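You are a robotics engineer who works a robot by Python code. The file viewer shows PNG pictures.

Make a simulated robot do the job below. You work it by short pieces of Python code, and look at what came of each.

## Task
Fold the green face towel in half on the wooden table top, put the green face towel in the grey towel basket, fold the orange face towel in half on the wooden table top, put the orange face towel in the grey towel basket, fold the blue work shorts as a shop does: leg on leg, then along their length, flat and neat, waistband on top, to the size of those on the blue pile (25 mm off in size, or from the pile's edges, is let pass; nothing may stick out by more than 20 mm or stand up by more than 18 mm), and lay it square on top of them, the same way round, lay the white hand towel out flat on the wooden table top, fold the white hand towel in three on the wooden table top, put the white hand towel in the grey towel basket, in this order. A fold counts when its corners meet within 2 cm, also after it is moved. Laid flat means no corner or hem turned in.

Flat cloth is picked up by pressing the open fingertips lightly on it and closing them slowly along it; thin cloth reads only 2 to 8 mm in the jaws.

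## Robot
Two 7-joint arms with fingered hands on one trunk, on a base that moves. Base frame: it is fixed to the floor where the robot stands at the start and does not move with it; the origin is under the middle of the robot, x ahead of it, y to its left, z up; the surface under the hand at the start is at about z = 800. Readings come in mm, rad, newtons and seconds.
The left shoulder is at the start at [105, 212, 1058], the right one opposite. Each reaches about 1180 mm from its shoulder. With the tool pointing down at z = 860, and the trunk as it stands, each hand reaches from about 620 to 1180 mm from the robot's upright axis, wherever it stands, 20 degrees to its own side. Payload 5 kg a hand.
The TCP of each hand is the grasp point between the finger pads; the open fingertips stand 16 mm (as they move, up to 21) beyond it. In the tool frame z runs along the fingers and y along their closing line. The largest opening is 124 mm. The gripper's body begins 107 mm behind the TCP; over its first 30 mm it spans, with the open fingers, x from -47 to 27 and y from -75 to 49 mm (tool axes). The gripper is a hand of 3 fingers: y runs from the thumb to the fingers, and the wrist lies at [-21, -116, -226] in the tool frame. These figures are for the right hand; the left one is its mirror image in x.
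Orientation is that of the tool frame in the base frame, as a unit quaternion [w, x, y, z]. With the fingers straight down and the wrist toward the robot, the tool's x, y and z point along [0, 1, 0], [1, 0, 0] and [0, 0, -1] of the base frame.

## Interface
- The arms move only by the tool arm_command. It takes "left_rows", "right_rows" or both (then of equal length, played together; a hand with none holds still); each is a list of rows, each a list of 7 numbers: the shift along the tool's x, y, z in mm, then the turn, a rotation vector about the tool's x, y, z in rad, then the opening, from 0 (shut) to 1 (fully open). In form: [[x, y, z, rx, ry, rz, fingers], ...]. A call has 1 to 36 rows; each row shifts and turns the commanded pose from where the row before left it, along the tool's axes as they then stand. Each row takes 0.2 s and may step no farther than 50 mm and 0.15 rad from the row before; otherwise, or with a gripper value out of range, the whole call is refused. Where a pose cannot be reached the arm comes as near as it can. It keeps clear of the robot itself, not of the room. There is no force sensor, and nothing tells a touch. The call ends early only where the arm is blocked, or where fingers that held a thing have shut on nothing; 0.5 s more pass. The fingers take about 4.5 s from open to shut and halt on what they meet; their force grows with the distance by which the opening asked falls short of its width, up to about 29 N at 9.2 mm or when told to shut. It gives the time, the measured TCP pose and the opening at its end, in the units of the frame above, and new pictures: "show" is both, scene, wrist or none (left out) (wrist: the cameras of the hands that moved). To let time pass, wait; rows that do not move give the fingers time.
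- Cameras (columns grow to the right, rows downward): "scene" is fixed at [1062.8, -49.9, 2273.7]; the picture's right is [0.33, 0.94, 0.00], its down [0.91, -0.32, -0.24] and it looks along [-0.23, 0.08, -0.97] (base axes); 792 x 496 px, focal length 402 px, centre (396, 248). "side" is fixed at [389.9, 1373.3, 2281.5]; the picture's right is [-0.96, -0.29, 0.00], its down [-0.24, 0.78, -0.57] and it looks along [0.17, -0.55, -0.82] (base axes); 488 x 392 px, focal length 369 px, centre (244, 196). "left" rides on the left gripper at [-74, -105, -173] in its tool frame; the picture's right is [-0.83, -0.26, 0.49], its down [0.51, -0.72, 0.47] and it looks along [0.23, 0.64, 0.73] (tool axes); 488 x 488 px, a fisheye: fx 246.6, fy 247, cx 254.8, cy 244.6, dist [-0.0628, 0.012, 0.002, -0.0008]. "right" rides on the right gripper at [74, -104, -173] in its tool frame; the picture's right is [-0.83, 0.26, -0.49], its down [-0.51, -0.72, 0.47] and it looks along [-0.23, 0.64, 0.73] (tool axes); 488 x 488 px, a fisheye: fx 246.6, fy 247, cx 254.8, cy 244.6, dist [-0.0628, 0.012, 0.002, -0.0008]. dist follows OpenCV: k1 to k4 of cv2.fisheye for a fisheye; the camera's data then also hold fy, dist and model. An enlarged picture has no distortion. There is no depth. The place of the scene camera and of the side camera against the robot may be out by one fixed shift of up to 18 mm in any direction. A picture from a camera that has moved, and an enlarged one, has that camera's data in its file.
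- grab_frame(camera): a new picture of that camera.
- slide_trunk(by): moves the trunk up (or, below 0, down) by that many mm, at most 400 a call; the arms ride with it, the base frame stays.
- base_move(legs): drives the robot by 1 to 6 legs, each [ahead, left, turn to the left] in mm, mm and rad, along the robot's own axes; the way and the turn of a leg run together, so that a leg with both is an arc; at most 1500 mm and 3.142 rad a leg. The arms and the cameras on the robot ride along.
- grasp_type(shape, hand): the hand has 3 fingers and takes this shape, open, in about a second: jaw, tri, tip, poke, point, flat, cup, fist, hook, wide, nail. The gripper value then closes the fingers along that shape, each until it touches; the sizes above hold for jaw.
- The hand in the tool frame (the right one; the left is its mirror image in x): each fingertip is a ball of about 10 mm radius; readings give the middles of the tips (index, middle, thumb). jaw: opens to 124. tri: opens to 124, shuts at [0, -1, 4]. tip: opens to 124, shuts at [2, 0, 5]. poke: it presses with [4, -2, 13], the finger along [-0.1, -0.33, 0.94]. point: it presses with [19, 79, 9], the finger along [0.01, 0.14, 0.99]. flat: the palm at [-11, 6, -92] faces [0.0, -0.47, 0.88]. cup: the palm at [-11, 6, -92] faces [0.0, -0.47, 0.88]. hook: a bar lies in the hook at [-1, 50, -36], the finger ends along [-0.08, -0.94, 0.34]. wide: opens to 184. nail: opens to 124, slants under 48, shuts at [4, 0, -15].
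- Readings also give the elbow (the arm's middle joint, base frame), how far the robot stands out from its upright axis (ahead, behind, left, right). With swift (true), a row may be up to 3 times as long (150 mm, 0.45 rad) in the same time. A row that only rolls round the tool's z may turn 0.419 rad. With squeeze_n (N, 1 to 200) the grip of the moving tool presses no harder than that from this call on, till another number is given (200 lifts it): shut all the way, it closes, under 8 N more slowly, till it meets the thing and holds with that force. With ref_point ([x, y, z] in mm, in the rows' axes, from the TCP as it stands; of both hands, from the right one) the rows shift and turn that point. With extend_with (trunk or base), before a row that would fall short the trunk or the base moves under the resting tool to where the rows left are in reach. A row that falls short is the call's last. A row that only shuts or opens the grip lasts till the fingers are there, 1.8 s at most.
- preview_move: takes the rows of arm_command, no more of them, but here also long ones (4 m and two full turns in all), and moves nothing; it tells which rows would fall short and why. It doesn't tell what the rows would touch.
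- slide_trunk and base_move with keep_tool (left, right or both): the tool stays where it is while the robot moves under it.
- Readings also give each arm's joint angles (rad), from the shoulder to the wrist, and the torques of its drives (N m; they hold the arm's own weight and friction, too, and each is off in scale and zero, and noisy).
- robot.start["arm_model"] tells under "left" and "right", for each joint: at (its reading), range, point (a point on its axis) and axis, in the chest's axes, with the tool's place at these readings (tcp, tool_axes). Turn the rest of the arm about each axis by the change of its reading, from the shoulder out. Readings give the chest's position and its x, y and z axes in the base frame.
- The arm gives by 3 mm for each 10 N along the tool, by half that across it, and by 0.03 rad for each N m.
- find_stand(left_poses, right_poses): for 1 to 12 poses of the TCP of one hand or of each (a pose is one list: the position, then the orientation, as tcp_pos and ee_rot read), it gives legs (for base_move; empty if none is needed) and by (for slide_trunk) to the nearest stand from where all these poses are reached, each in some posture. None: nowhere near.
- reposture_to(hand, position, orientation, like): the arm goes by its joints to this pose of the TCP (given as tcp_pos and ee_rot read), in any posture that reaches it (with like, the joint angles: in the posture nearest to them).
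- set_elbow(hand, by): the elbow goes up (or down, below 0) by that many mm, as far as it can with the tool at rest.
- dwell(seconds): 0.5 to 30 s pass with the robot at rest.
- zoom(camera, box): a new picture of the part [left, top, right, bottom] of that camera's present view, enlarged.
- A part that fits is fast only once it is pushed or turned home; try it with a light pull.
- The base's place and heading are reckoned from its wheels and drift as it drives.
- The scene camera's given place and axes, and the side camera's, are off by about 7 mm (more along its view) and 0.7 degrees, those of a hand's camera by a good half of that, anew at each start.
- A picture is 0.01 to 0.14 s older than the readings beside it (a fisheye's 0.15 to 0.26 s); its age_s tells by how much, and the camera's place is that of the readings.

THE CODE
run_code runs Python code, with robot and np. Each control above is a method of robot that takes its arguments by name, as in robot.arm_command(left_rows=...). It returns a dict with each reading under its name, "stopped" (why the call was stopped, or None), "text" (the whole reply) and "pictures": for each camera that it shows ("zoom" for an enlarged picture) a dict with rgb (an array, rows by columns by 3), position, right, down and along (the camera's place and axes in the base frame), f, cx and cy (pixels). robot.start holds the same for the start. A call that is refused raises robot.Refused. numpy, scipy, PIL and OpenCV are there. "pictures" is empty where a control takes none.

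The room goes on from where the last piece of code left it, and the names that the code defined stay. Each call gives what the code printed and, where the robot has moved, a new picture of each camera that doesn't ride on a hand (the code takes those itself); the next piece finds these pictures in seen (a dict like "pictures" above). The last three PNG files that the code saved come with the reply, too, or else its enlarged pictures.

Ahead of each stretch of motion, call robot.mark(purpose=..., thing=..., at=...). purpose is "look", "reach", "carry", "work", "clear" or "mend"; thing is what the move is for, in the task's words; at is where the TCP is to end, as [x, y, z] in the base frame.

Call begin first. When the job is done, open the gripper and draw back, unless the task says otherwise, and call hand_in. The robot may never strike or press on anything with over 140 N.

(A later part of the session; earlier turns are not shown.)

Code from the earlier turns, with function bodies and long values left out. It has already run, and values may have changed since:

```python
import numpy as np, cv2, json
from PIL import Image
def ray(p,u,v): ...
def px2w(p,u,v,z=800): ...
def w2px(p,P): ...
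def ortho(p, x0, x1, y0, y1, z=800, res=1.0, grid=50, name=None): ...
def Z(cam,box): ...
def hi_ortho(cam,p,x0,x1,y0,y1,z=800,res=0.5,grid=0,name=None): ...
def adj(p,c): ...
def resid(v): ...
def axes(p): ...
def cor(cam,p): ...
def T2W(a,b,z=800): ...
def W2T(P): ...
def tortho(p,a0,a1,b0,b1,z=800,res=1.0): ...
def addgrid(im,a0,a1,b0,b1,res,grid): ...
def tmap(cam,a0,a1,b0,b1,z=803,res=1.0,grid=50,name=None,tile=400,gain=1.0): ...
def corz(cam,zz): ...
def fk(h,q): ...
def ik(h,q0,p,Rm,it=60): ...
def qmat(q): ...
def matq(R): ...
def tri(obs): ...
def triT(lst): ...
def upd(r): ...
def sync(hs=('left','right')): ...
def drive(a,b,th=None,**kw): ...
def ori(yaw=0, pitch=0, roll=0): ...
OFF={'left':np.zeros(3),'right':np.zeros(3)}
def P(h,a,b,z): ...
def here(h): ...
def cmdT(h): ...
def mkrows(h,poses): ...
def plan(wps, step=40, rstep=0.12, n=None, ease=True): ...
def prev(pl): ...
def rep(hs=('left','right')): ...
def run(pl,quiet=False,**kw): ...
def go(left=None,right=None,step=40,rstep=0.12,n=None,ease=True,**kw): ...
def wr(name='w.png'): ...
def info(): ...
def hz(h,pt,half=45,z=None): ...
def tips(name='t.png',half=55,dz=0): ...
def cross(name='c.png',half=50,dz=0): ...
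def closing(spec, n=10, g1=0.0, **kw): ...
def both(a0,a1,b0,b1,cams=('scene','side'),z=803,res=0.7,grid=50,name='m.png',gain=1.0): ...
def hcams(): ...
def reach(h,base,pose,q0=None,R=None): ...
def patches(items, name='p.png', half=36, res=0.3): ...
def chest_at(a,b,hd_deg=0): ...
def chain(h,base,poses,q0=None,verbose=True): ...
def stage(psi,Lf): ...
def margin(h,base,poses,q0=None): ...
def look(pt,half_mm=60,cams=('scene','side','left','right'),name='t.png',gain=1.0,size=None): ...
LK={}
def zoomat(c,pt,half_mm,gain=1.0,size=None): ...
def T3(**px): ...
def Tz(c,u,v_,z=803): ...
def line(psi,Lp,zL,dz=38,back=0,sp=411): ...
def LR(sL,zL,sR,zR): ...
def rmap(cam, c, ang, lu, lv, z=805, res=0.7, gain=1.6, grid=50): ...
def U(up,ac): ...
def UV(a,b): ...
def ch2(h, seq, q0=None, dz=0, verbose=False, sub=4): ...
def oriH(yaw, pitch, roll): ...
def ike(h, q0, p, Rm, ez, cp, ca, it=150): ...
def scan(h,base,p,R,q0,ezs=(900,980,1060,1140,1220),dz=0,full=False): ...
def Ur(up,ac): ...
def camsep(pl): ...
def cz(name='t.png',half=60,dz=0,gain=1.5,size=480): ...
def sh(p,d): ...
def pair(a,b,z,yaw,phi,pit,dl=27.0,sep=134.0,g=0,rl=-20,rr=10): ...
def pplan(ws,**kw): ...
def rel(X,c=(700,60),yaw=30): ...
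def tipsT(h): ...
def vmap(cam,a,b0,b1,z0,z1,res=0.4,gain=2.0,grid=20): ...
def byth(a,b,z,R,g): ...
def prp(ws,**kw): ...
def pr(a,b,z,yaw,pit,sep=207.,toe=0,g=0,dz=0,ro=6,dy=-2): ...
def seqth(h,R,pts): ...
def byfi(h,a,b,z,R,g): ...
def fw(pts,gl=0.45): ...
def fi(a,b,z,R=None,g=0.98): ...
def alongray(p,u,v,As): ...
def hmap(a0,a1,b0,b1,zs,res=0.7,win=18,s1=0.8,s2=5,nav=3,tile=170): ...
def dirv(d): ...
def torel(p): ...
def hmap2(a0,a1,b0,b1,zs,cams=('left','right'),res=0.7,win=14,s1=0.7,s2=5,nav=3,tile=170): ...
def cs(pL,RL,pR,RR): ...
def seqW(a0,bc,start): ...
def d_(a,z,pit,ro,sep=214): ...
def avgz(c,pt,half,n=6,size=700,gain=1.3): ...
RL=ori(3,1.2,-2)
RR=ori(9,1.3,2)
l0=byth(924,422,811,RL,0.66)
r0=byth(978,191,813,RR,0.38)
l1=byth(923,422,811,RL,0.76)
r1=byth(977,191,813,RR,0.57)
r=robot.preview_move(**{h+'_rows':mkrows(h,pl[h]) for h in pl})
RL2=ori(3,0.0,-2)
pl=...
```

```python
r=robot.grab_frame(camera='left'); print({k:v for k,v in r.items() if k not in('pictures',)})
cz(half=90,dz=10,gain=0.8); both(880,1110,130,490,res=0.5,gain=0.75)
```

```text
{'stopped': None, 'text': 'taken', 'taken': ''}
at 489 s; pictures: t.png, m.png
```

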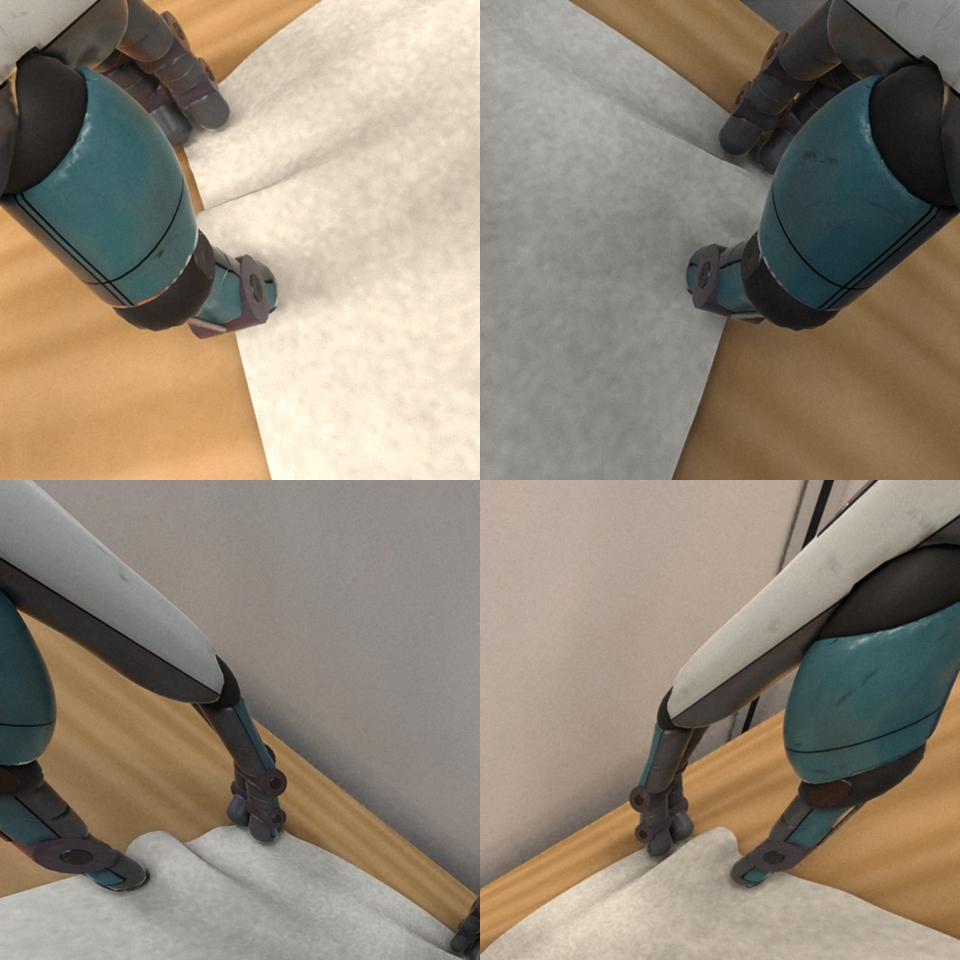

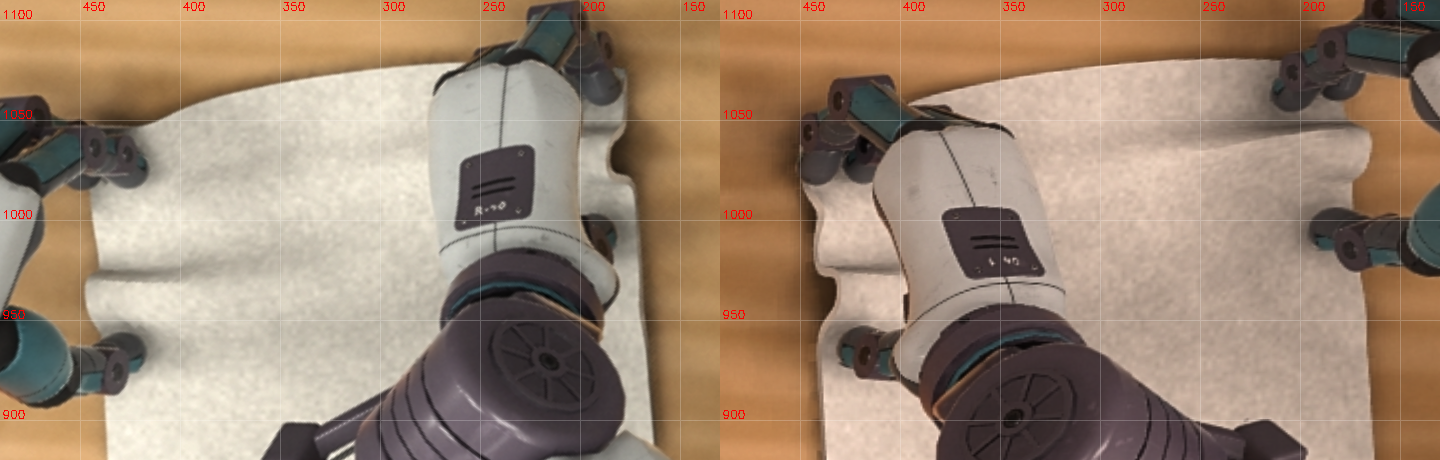

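```python
robot.mark(purpose='work',thing='white hand towel',at=T2W(1030,199,860).tolist())
cl=cmdT('left'); cr=cmdT('right'); pl={'left':[],'right':[]}
for i in range(1,6):
    pl['left'].append((P('left',cl[0]+2.0*i,cl[1],814.0),RL2,0.805+0.0*i))
    pl['right'].append((P('right',cr[0]+2.2*i,cr[1]+0.3*i,815.3),RR,0.605+0.0*i))
for dz,da,dg in((4,1,.03),(12,1,.03),(26,-3,.03),(42,-12,.03),(52,-20,.03)):
    pl['left'].append((P('left',cl[0]+10+da,cl[1],814+dz),RL2,0.805+dg))
    pl['right'].append((P('right',cr[0]+11+da,cr[1]+1.5,815.3+dz),RR,0.605+dg))
r=robot.preview_move(**{h+'_rows':mkrows(h,pl[h]) for h in pl}); print(r['text'][:60])
if 'every row is in reach' in r['text']:
    run(pl); info(); both(560,1120,110,490,res=0.6,gain=0.75); cz(half=110,dz=60,gain=0.8)
```

```text
every row is in reach
left fingertips at the last pose, as n
t 491.9
left at [971.17 423.85 866.7 ] cmd [971.45 426.13 866.  ] w 102.9 q [-0.66  2.39  1.19  1.25  1.46 -0.87  0.66]
right at [1014.12  198.35  867.8 ] cmd [1014.2   199.54  867.3 ] w 77.6 q [ 2.24  0.1  -1.51  0.87  1.16 -1.07  0.7 ]
left dz 0.7 at [971.17 423.85 866.7 ] w 102.9 tips [[-8.4, 61.3, 4.2], [16.1, 62.0, 4.6], [-0.4, -62.2, 4.6]] tau [43.49, 5.38, 17.45, -7.05, -0.19, 1.71]
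right dz 0.5 at [1014.12  198.35  867.8 ] w 77.6 tips [[7.2, 48.8, 5.4], [-15.6, 49.6, 5.0], [-0.3, -50.5, 2.7]] tau [52.34, -1.37, 14.07, -0.83, -0.68, 0.93]
at 492 s; pictures: scene, side, m.png, t.png
```

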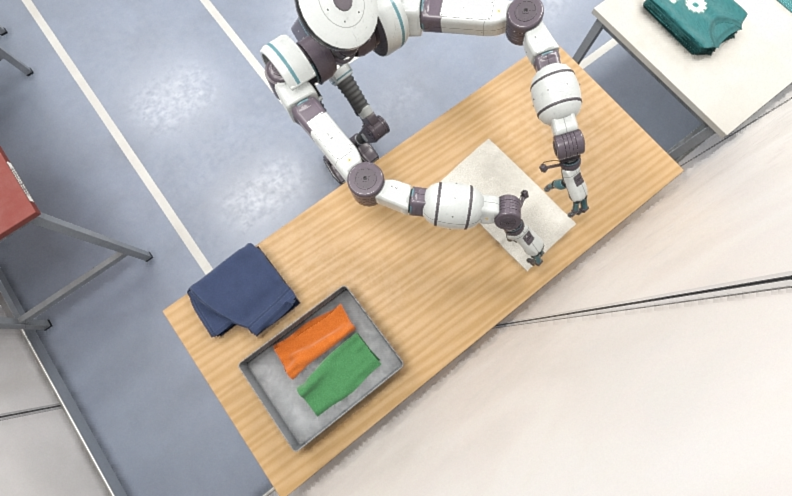

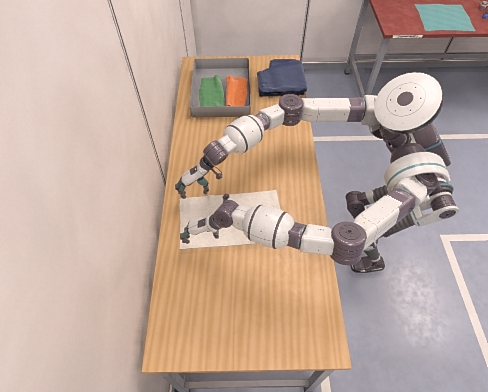

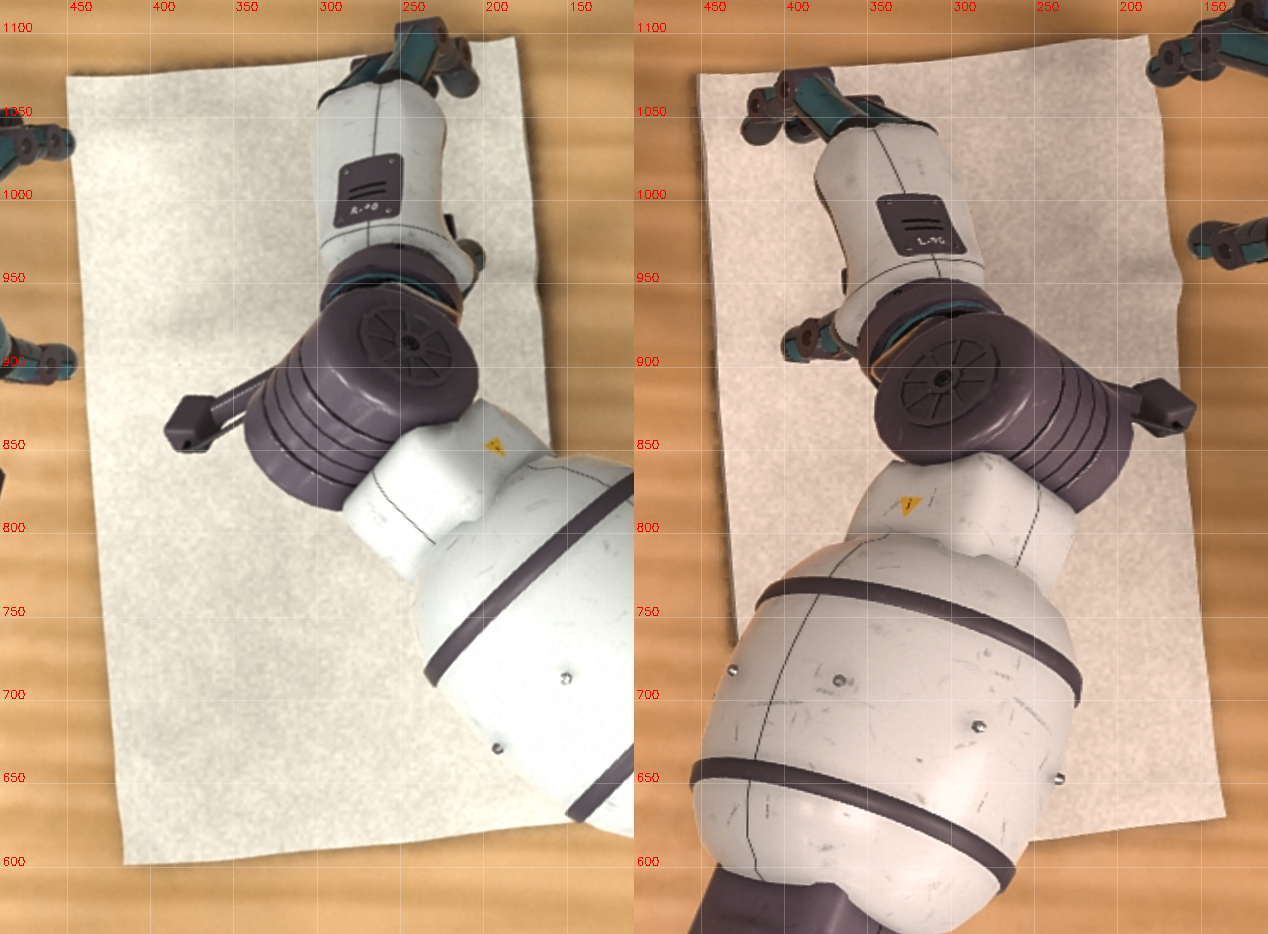

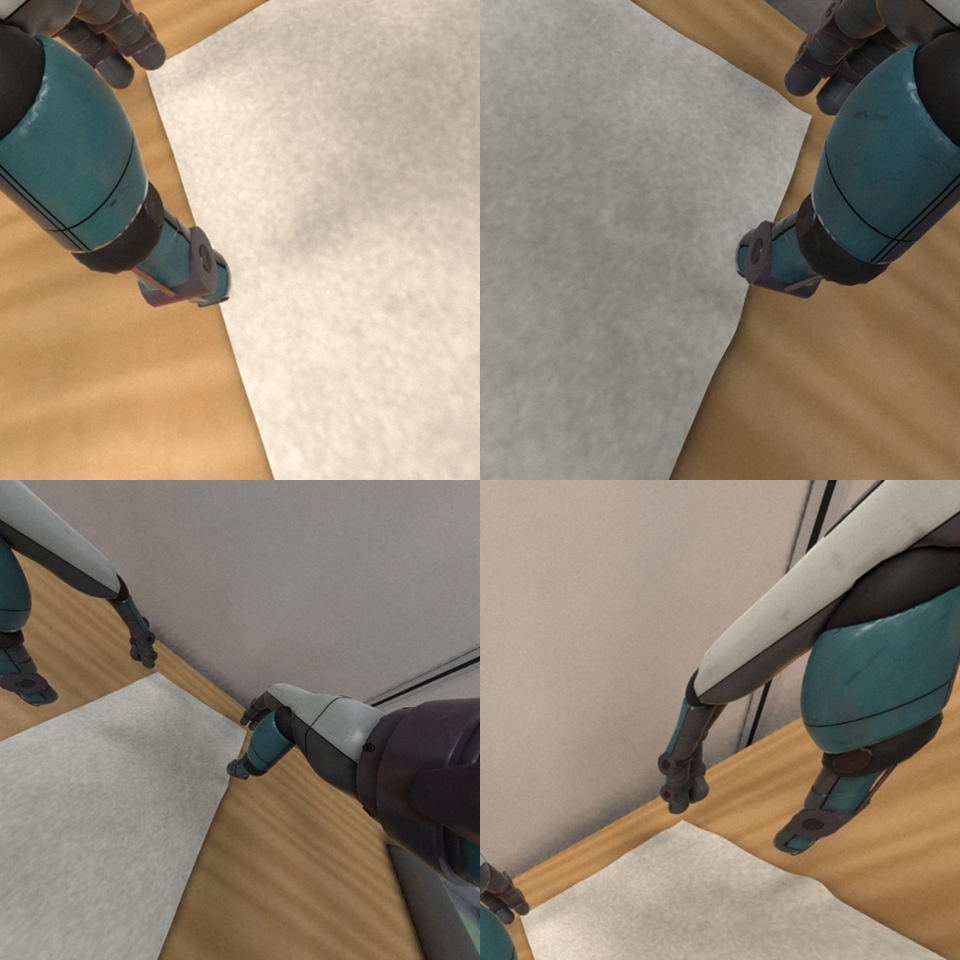

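```python
robot.mark(purpose='clear',thing='white hand towel',at=T2W(940,190,915).tolist())
RLf=ori(4.5,1.5,-3); RRf=ori(5.5,1.5,3)
go(left=[(918,415,915,RLf,0.33)],right=[(940,190,915,RRf,0.33)],step=9); upd(robot.dwell(seconds=2.0)); info()
both(560,1120,110,490,res=0.6,gain=0.75)
patches([(c,a,b,804) for (a,b),cs_ in(((1075,450),('scene','side','left','right')),((1098,182),('scene','side','left','right')),((602,416),('scene','side')),((630,135),('scene','side')),((917,438),('scene','left')),((943,166),('side','right'))) for c in cs_]); wr();
```

```text
t 494.9
left at [917.3  413.76 914.7 ] cmd [918. 415. 915.] w 41.0 q [-0.55  2.29  1.18  1.48  1.39 -0.94  0.81]
right at [941.12 188.36 915.5 ] cmd [940. 190. 915.] w 41.2 q [ 2.31  0.26 -1.51  1.23  1.11 -1.22  0.96]
left dz -0.3 at [917.37 413.63 914.7 ] w 40.7 tips [[-9.4, 28.3, 5.6], [15.4, 30.1, 5.3], [-0.3, -32.3, 3.8]] tau [40.82, 7.35, 18.12, -7.26, -0.43, 1.69]
right dz 0.5 at [940.73 188.8  915.5 ] w 41.9 tips [[8.3, 30.4, 5.0], [-15.6, 29.8, 4.7], [-0.2, -31.5, 3.5]] tau [49.16, -1.21, 16.71, -0.73, -0.9, 0.95]
at 497 s; pictures: scene, side, m.png, p.png, w.png
```

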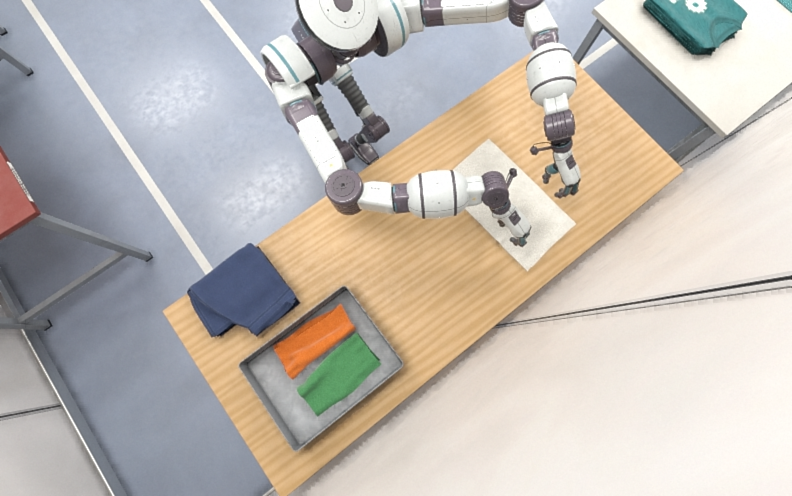

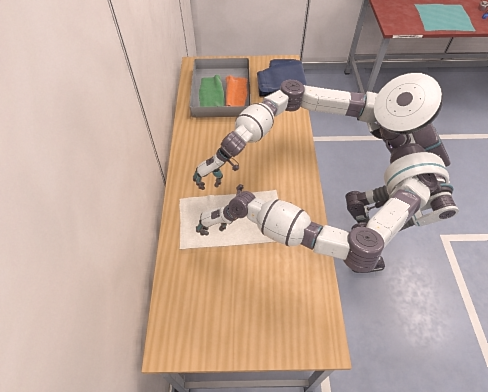

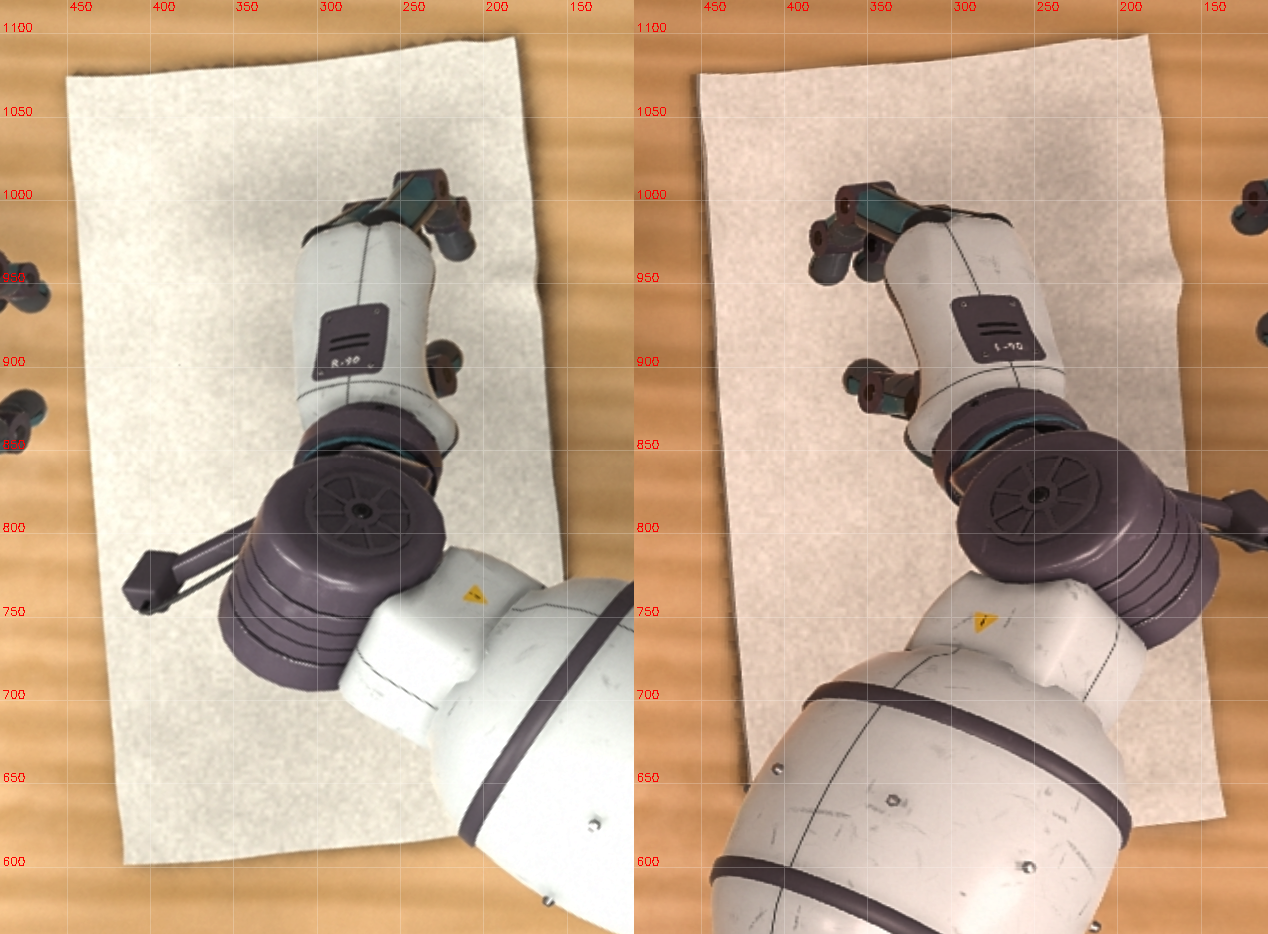

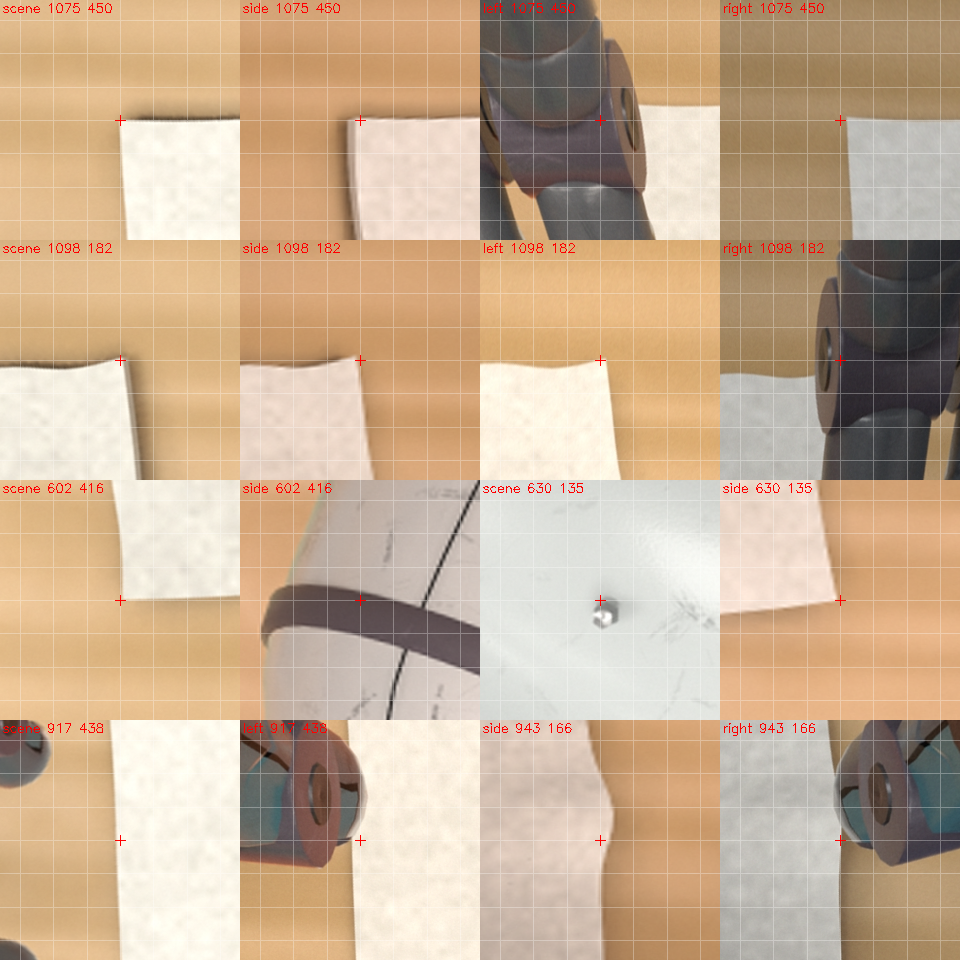

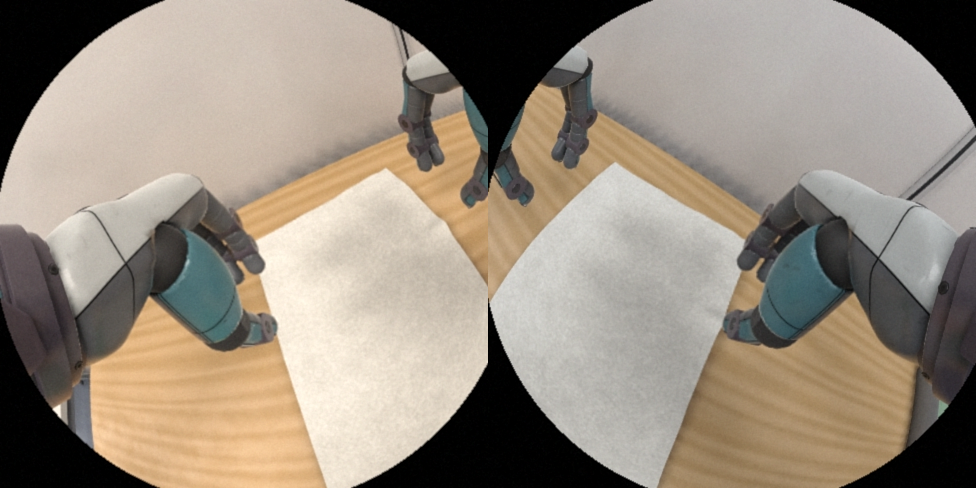

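```python
OFF['right']=OFF['right']+np.array([2.5,0,0])
uL=np.array([np.cos(np.radians(4.3)),np.sin(np.radians(4.3))]); uR=np.array([np.cos(np.radians(5.6)),np.sin(np.radians(5.6))])
gL=np.array([919.,416.]); gR=np.array([941.5,191.5])
robot.mark(purpose='reach',thing='white hand towel',at=T2W(*gR,815).tolist())
go(left=[(*gL,850,RLf,0.33),(*gL,813.2,RLf,0.33)],right=[(*gR,850,RRf,0.33),(*gR,814.6,RRf,0.33)],step=14,squeeze_n=14); info(); print(tipsT('left'),tipsT('right'))
both(840,1120,110,490,res=0.45,gain=0.75)
```

```text
t 499.3
left at [918.4  414.25 815.9 ] cmd [919.  416.  813.2] w 40.7 q [-0.68  2.29  1.16  1.48  1.27 -0.83  0.9 ]
right at [942.06 190.42 817.7 ] cmd [941.5 191.5 814.6] w 41.9 q [ 2.2   0.26 -1.57  1.24  1.02 -1.12  1.03]
left dz 2.7 at [918.4  414.25 815.9 ] w 40.7 tips [[-9.4, 28.3, 5.6], [15.4, 30.1, 5.3], [-0.3, -32.3, 3.8]] tau [38.21, 5.25, 16.51, -6.94, -0.52, 1.07]
right dz 3.1 at [942.06 190.42 817.7 ] w 41.9 tips [[8.3, 30.4, 5.0], [-15.6, 29.8, 4.7], [-0.4, -30.5, 2.9]] tau [46.39, 0.62, 14.58, -0.18, -0.48, 0.42]
[[947.5 406.7 811.5]
 [947.4 431.6 810.5]
 [886.3 411.3 811.4]] [[971.6 201.9 813.9]
 [973.3 178.  813. ]
 [911.8 187.2 814. ]]
at 499 s; pictures: scene, side, m.png
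```

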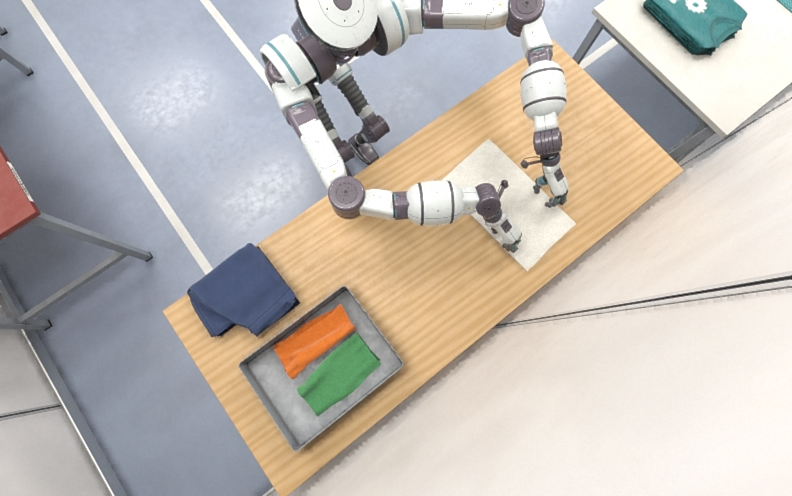

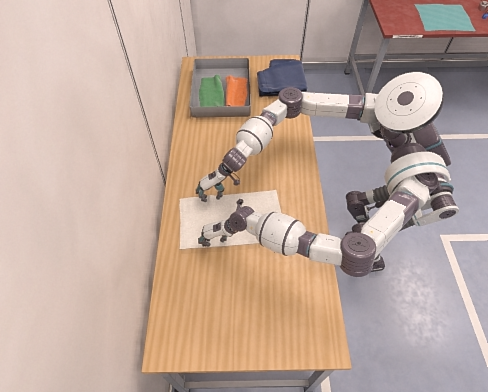

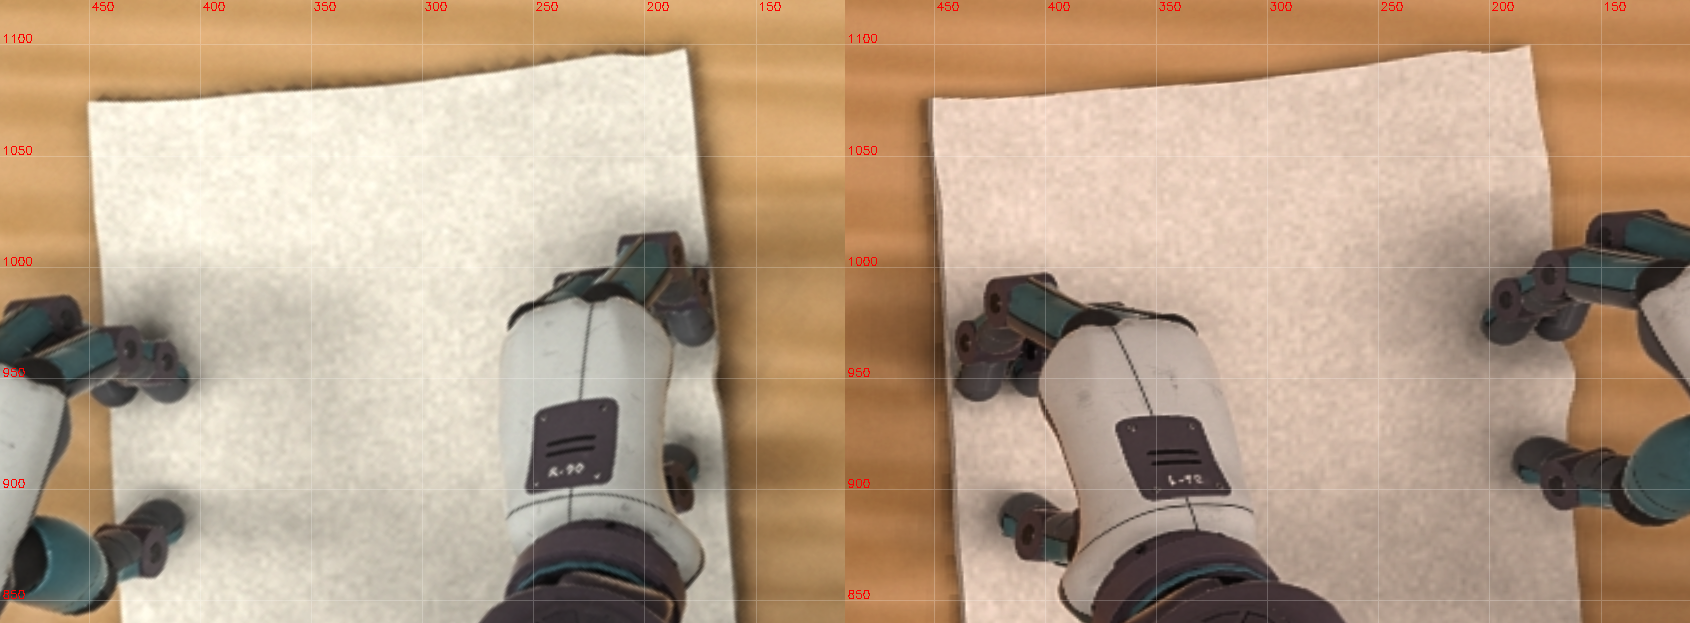

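```python
eL=gL-18*uL; eR=gR-18*uR
closing({'left':(*eL,812),'right':(*eR,813.5)},n=11,squeeze_n=14); info(); print(tipsT('left'),tipsT('right'))
both(560,1120,110,490,res=0.6,gain=0.75); cz(half=60,dz=5,gain=0.8)
```

```text
t 502.4
left at [901.12 413.26 814.9 ] cmd [901.05 414.65 812.  ] w 5.6 q [-0.67  2.26  1.14  1.54  1.23 -0.83  0.94]
right at [924.32 188.63 816.3 ] cmd [923.59 189.74 813.5 ] w 12.2 q [ 2.2   0.29 -1.57  1.31  1.   -1.14  1.07]
left dz 2.9 at [901.12 413.26 814.9 ] w 5.6 tips [[-8.3, 11.0, 5.4], [16.0, 11.3, 3.6], [-1.7, -10.0, 2.3]] tau [35.61, 4.79, 14.99, -4.88, -0.01, 0.5]
right dz 2.8 at [924.32 188.63 816.3 ] w 12.2 tips [[8.1, 14.2, 4.0], [-15.6, 11.7, 3.7], [1.2, -7.1, 1.5]] tau [44.53, -1.72, 14.91, 1.16, -0.27, -0.16]
[[912.9 405.6 810.2]
 [911.3 429.9 810.8]
 [891.3 410.7 812.4]] [[937.8 198.3 813.1]
 [937.6 174.5 812.2]
 [917.2 189.2 814.7]]
at 502 s; pictures: scene, side, m.png, t.png
```

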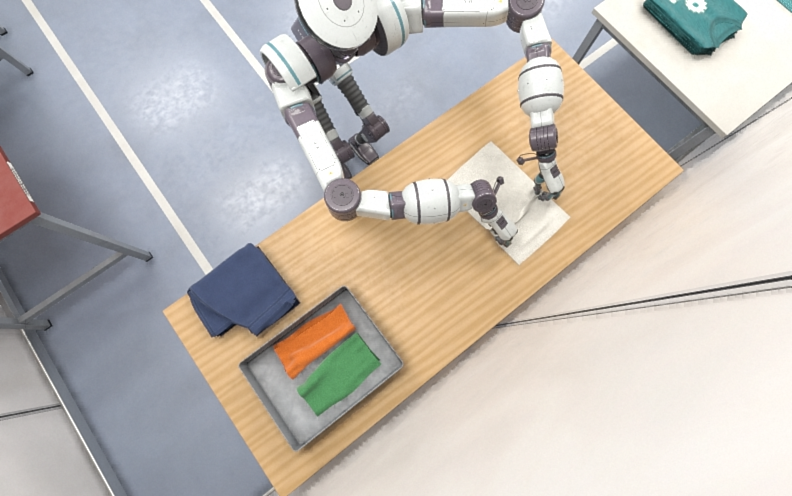

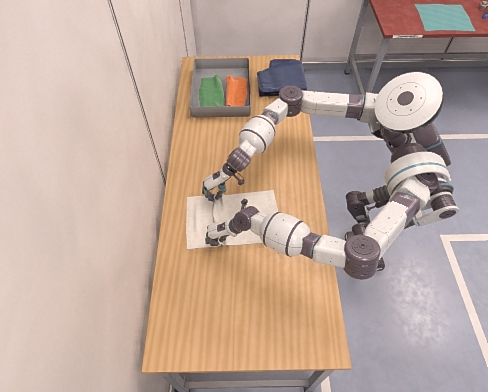

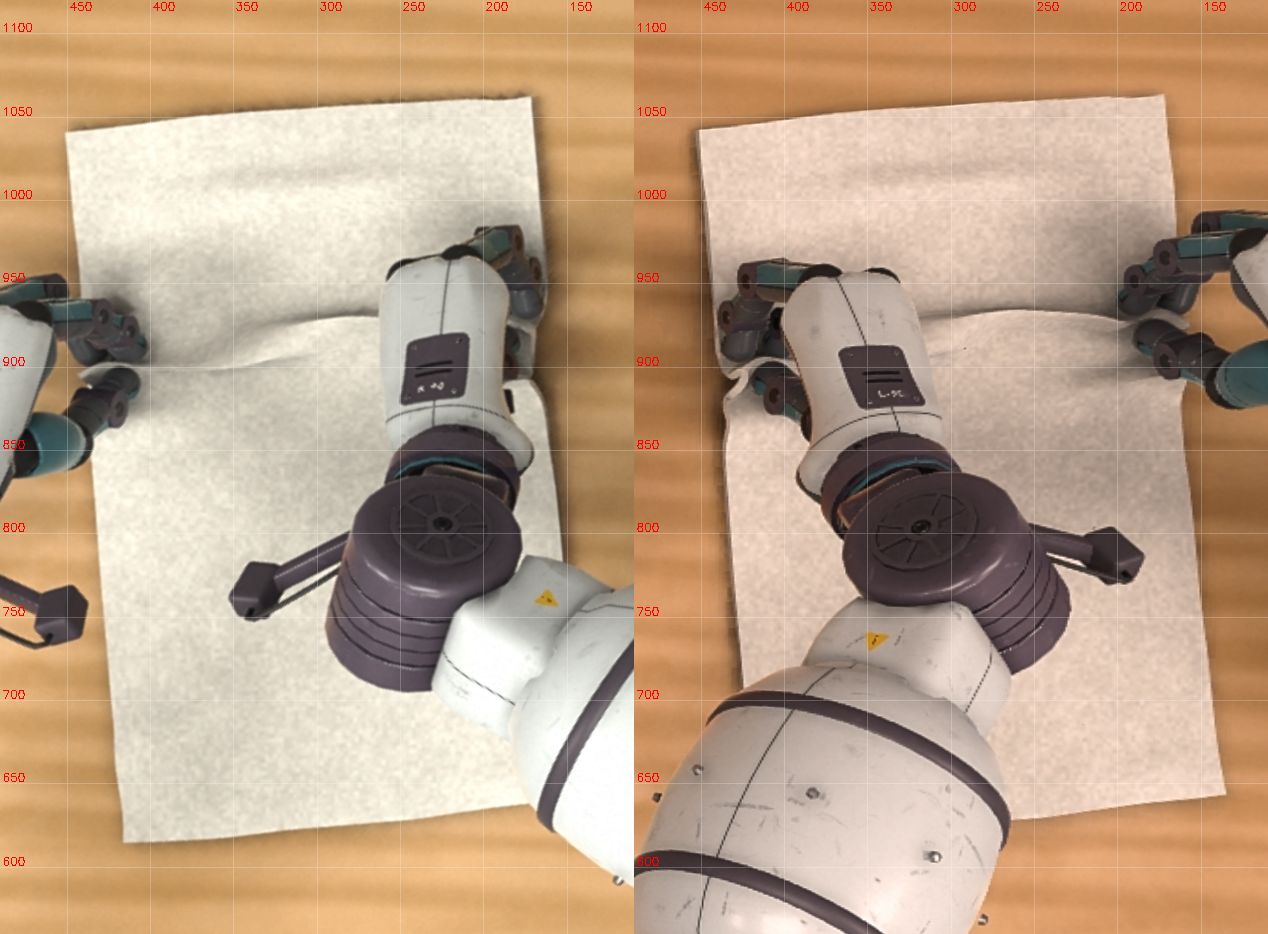

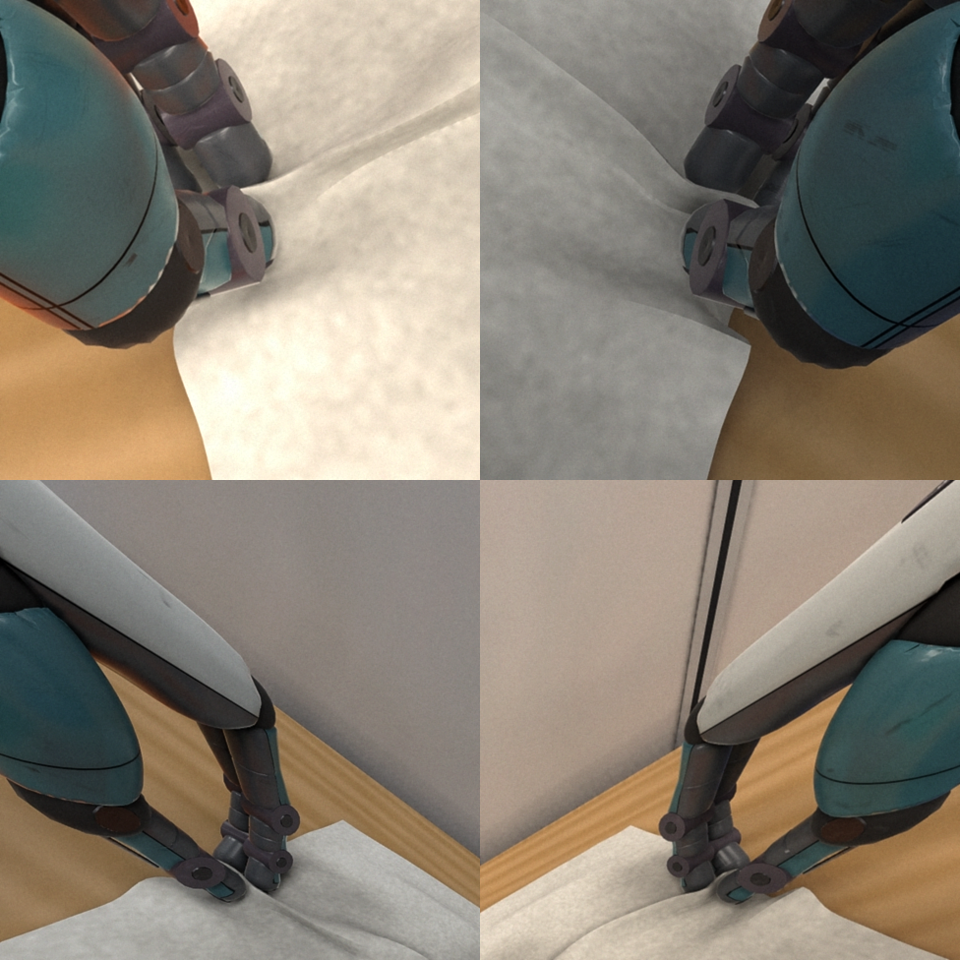

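```python
H0=np.array([629.,275.5]); ax=np.array([np.cos(np.radians(5.1)),np.sin(np.radians(5.1))])
def f_(x,z,pit,sep=227,yaw=5.8,ro=4,db=0,dz=-1): 
    c=H0+x*ax; return dict(a=c[0],b=c[1]+db,z=z,yaw=yaw,pit=pit,sep=sep,ro=ro,dy=-1,dz=dz)
robot.mark(purpose='work',thing='white hand towel',at=T2W(733,170,925).tolist())
W=[f_(281,834,2),f_(246,882,2),f_(192,942,3),f_(152,977,5),f_(119,961,8),f_(94,925,10)]
pl=prp(W,step=15); print(len(pl['left']),min(camsep(pl))); r=robot.preview_move(**{h+'_rows':mkrows(h,pl[h]) for h in pl}); print(r['text'][:60])
if 'every row is in reach' in r['text']:
    run(pl); info(); both(570,880,100,470,res=0.5,gain=0.75); wr()
    look((775,430,840),75,cams=('scene','side'),gain=0.8,size=600,name='t.png'); LK3=dict(LK)
    look((800,150,840),75,cams=('scene','side'),gain=0.8,size=600,name='t2.png'); LK4=dict(LK)
    a=np.array(Image.open('t.png')); b=np.array(Image.open('t2.png')); Image.fromarray(np.vstack([a,b])).save('t2.png')
    both(570,880,100,470,res=0.5,gain=0.75); wr()
```

```text
24 108
every row is in reach
left fingertips at the last pose, as n
t 507.6
left at [710.57 395.89 924.6 ] cmd [711.16 396.78 924.5 ] w 1.5 q [-0.43  1.91  1.17  2.17  1.02 -1.08  1.2 ]
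right at [734.95 170.69 925.9 ] cmd [734.1  170.94 925.5 ] w 5.5 q [ 2.34  0.51 -1.54  1.99  0.9  -1.41  1.47]
left dz 0.1 at [710.57 395.89 924.6 ] w 1.5 tips [[-8.0, 10.3, 4.1], [14.5, 7.2, 3.6], [-2.5, -9.8, 2.9]] tau [25.5, 11.62, 17.84, -6.07, -0.97, 1.34]
right dz 0.4 at [734.95 170.69 925.9 ] w 5.5 tips [[8.0, 13.1, 4.7], [-15.8, 8.9, 3.5], [1.4, -7.2, 2.7]] tau [40.12, 0.23, 18.99, -2.67, -1.5, 0.5]
at 508 s; pictures: scene, side, t2.png, m.png, w.png
```

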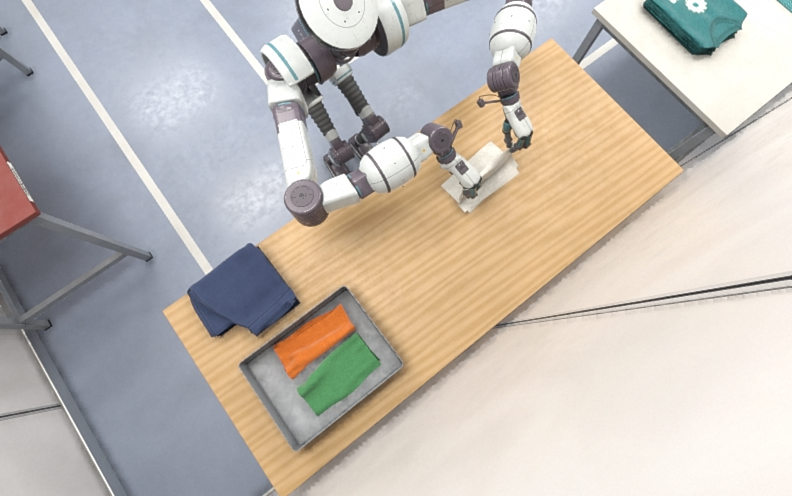

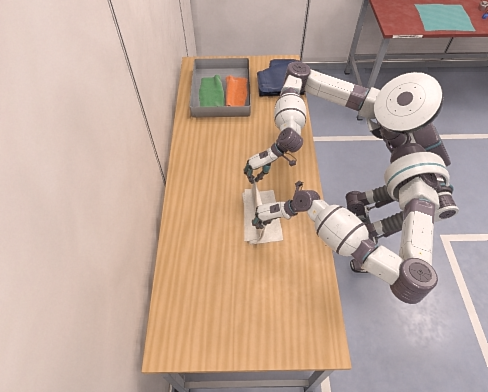

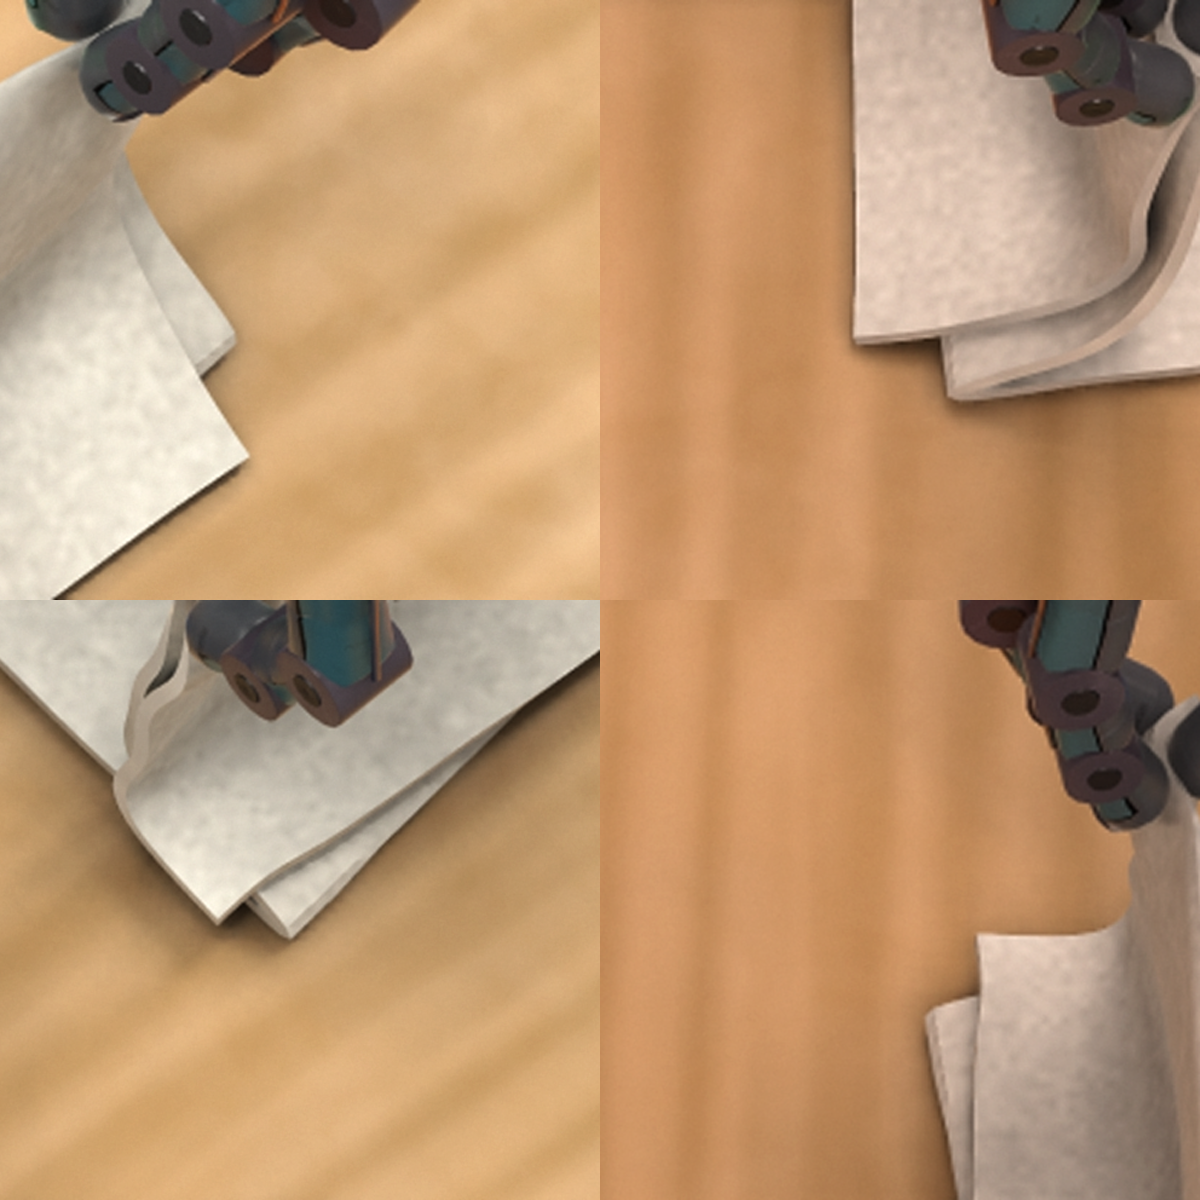

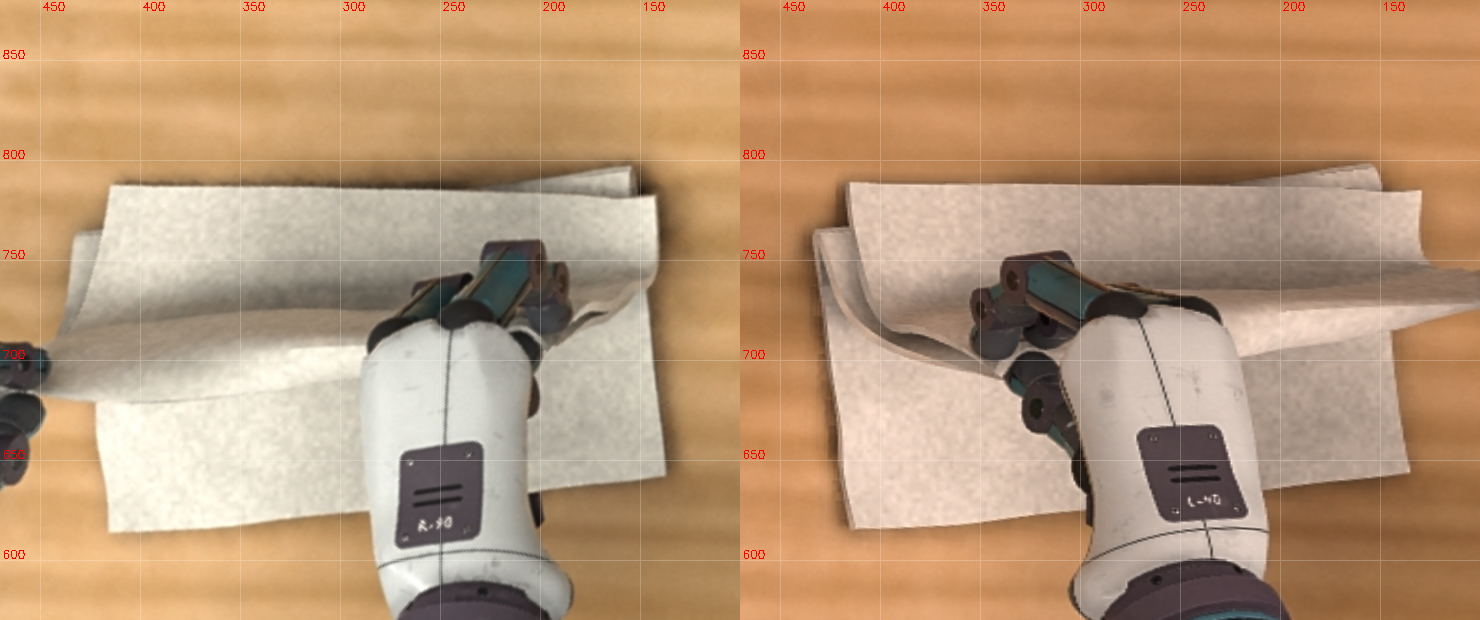

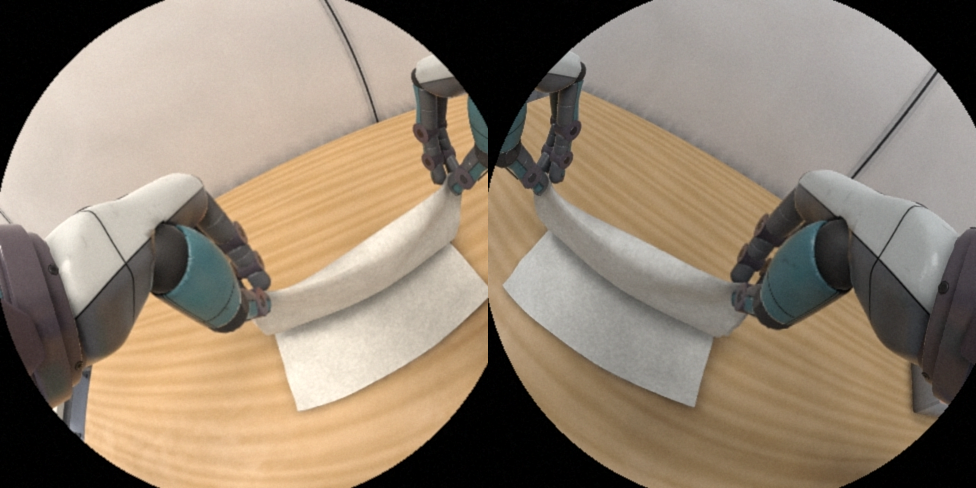

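```python
robot.mark(purpose='mend',thing='white hand towel',at=T2W(778,175,985).tolist())
W=[f_(112,958,7),f_(140,984,4)]
run(prp(W,step=11)); info()
look((765,425,850),90,cams=('scene','side'),gain=0.8,size=700,name='t.png'); LK3=dict(LK)
look((790,150,850),90,cams=('scene','side'),gain=0.8,size=700,name='t2.png'); LK4=dict(LK)
wr();
```

```text
t 509.7
left at [756.9  399.65 983.2 ] cmd [756.98 400.86 983.5 ] w 1.5 q [-0.36  2.02  1.19  1.96  1.28 -1.12  1.03]
right at [780.25 175.18 984.6 ] cmd [779.92 175.03 984.5 ] w 5.5 q [ 2.4   0.45 -1.48  1.77  1.1  -1.42  1.29]
left dz -0.3 at [756.9  399.65 983.2 ] w 1.5 tips [[-8.0, 10.3, 4.1], [14.5, 7.2, 3.6], [-2.5, -9.8, 2.9]] tau [29.36, 12.58, 17.78, -7.17, -0.88, 1.5]
right dz 0.1 at [780.25 175.18 984.6 ] w 5.5 tips [[8.0, 13.1, 4.7], [-15.8, 8.9, 3.5], [1.4, -7.2, 2.7]] tau [42.61, -0.95, 17.35, -3.26, -1.49, 0.48]
at 511 s; pictures: scene, side, t.png, t2.png, w.png
```

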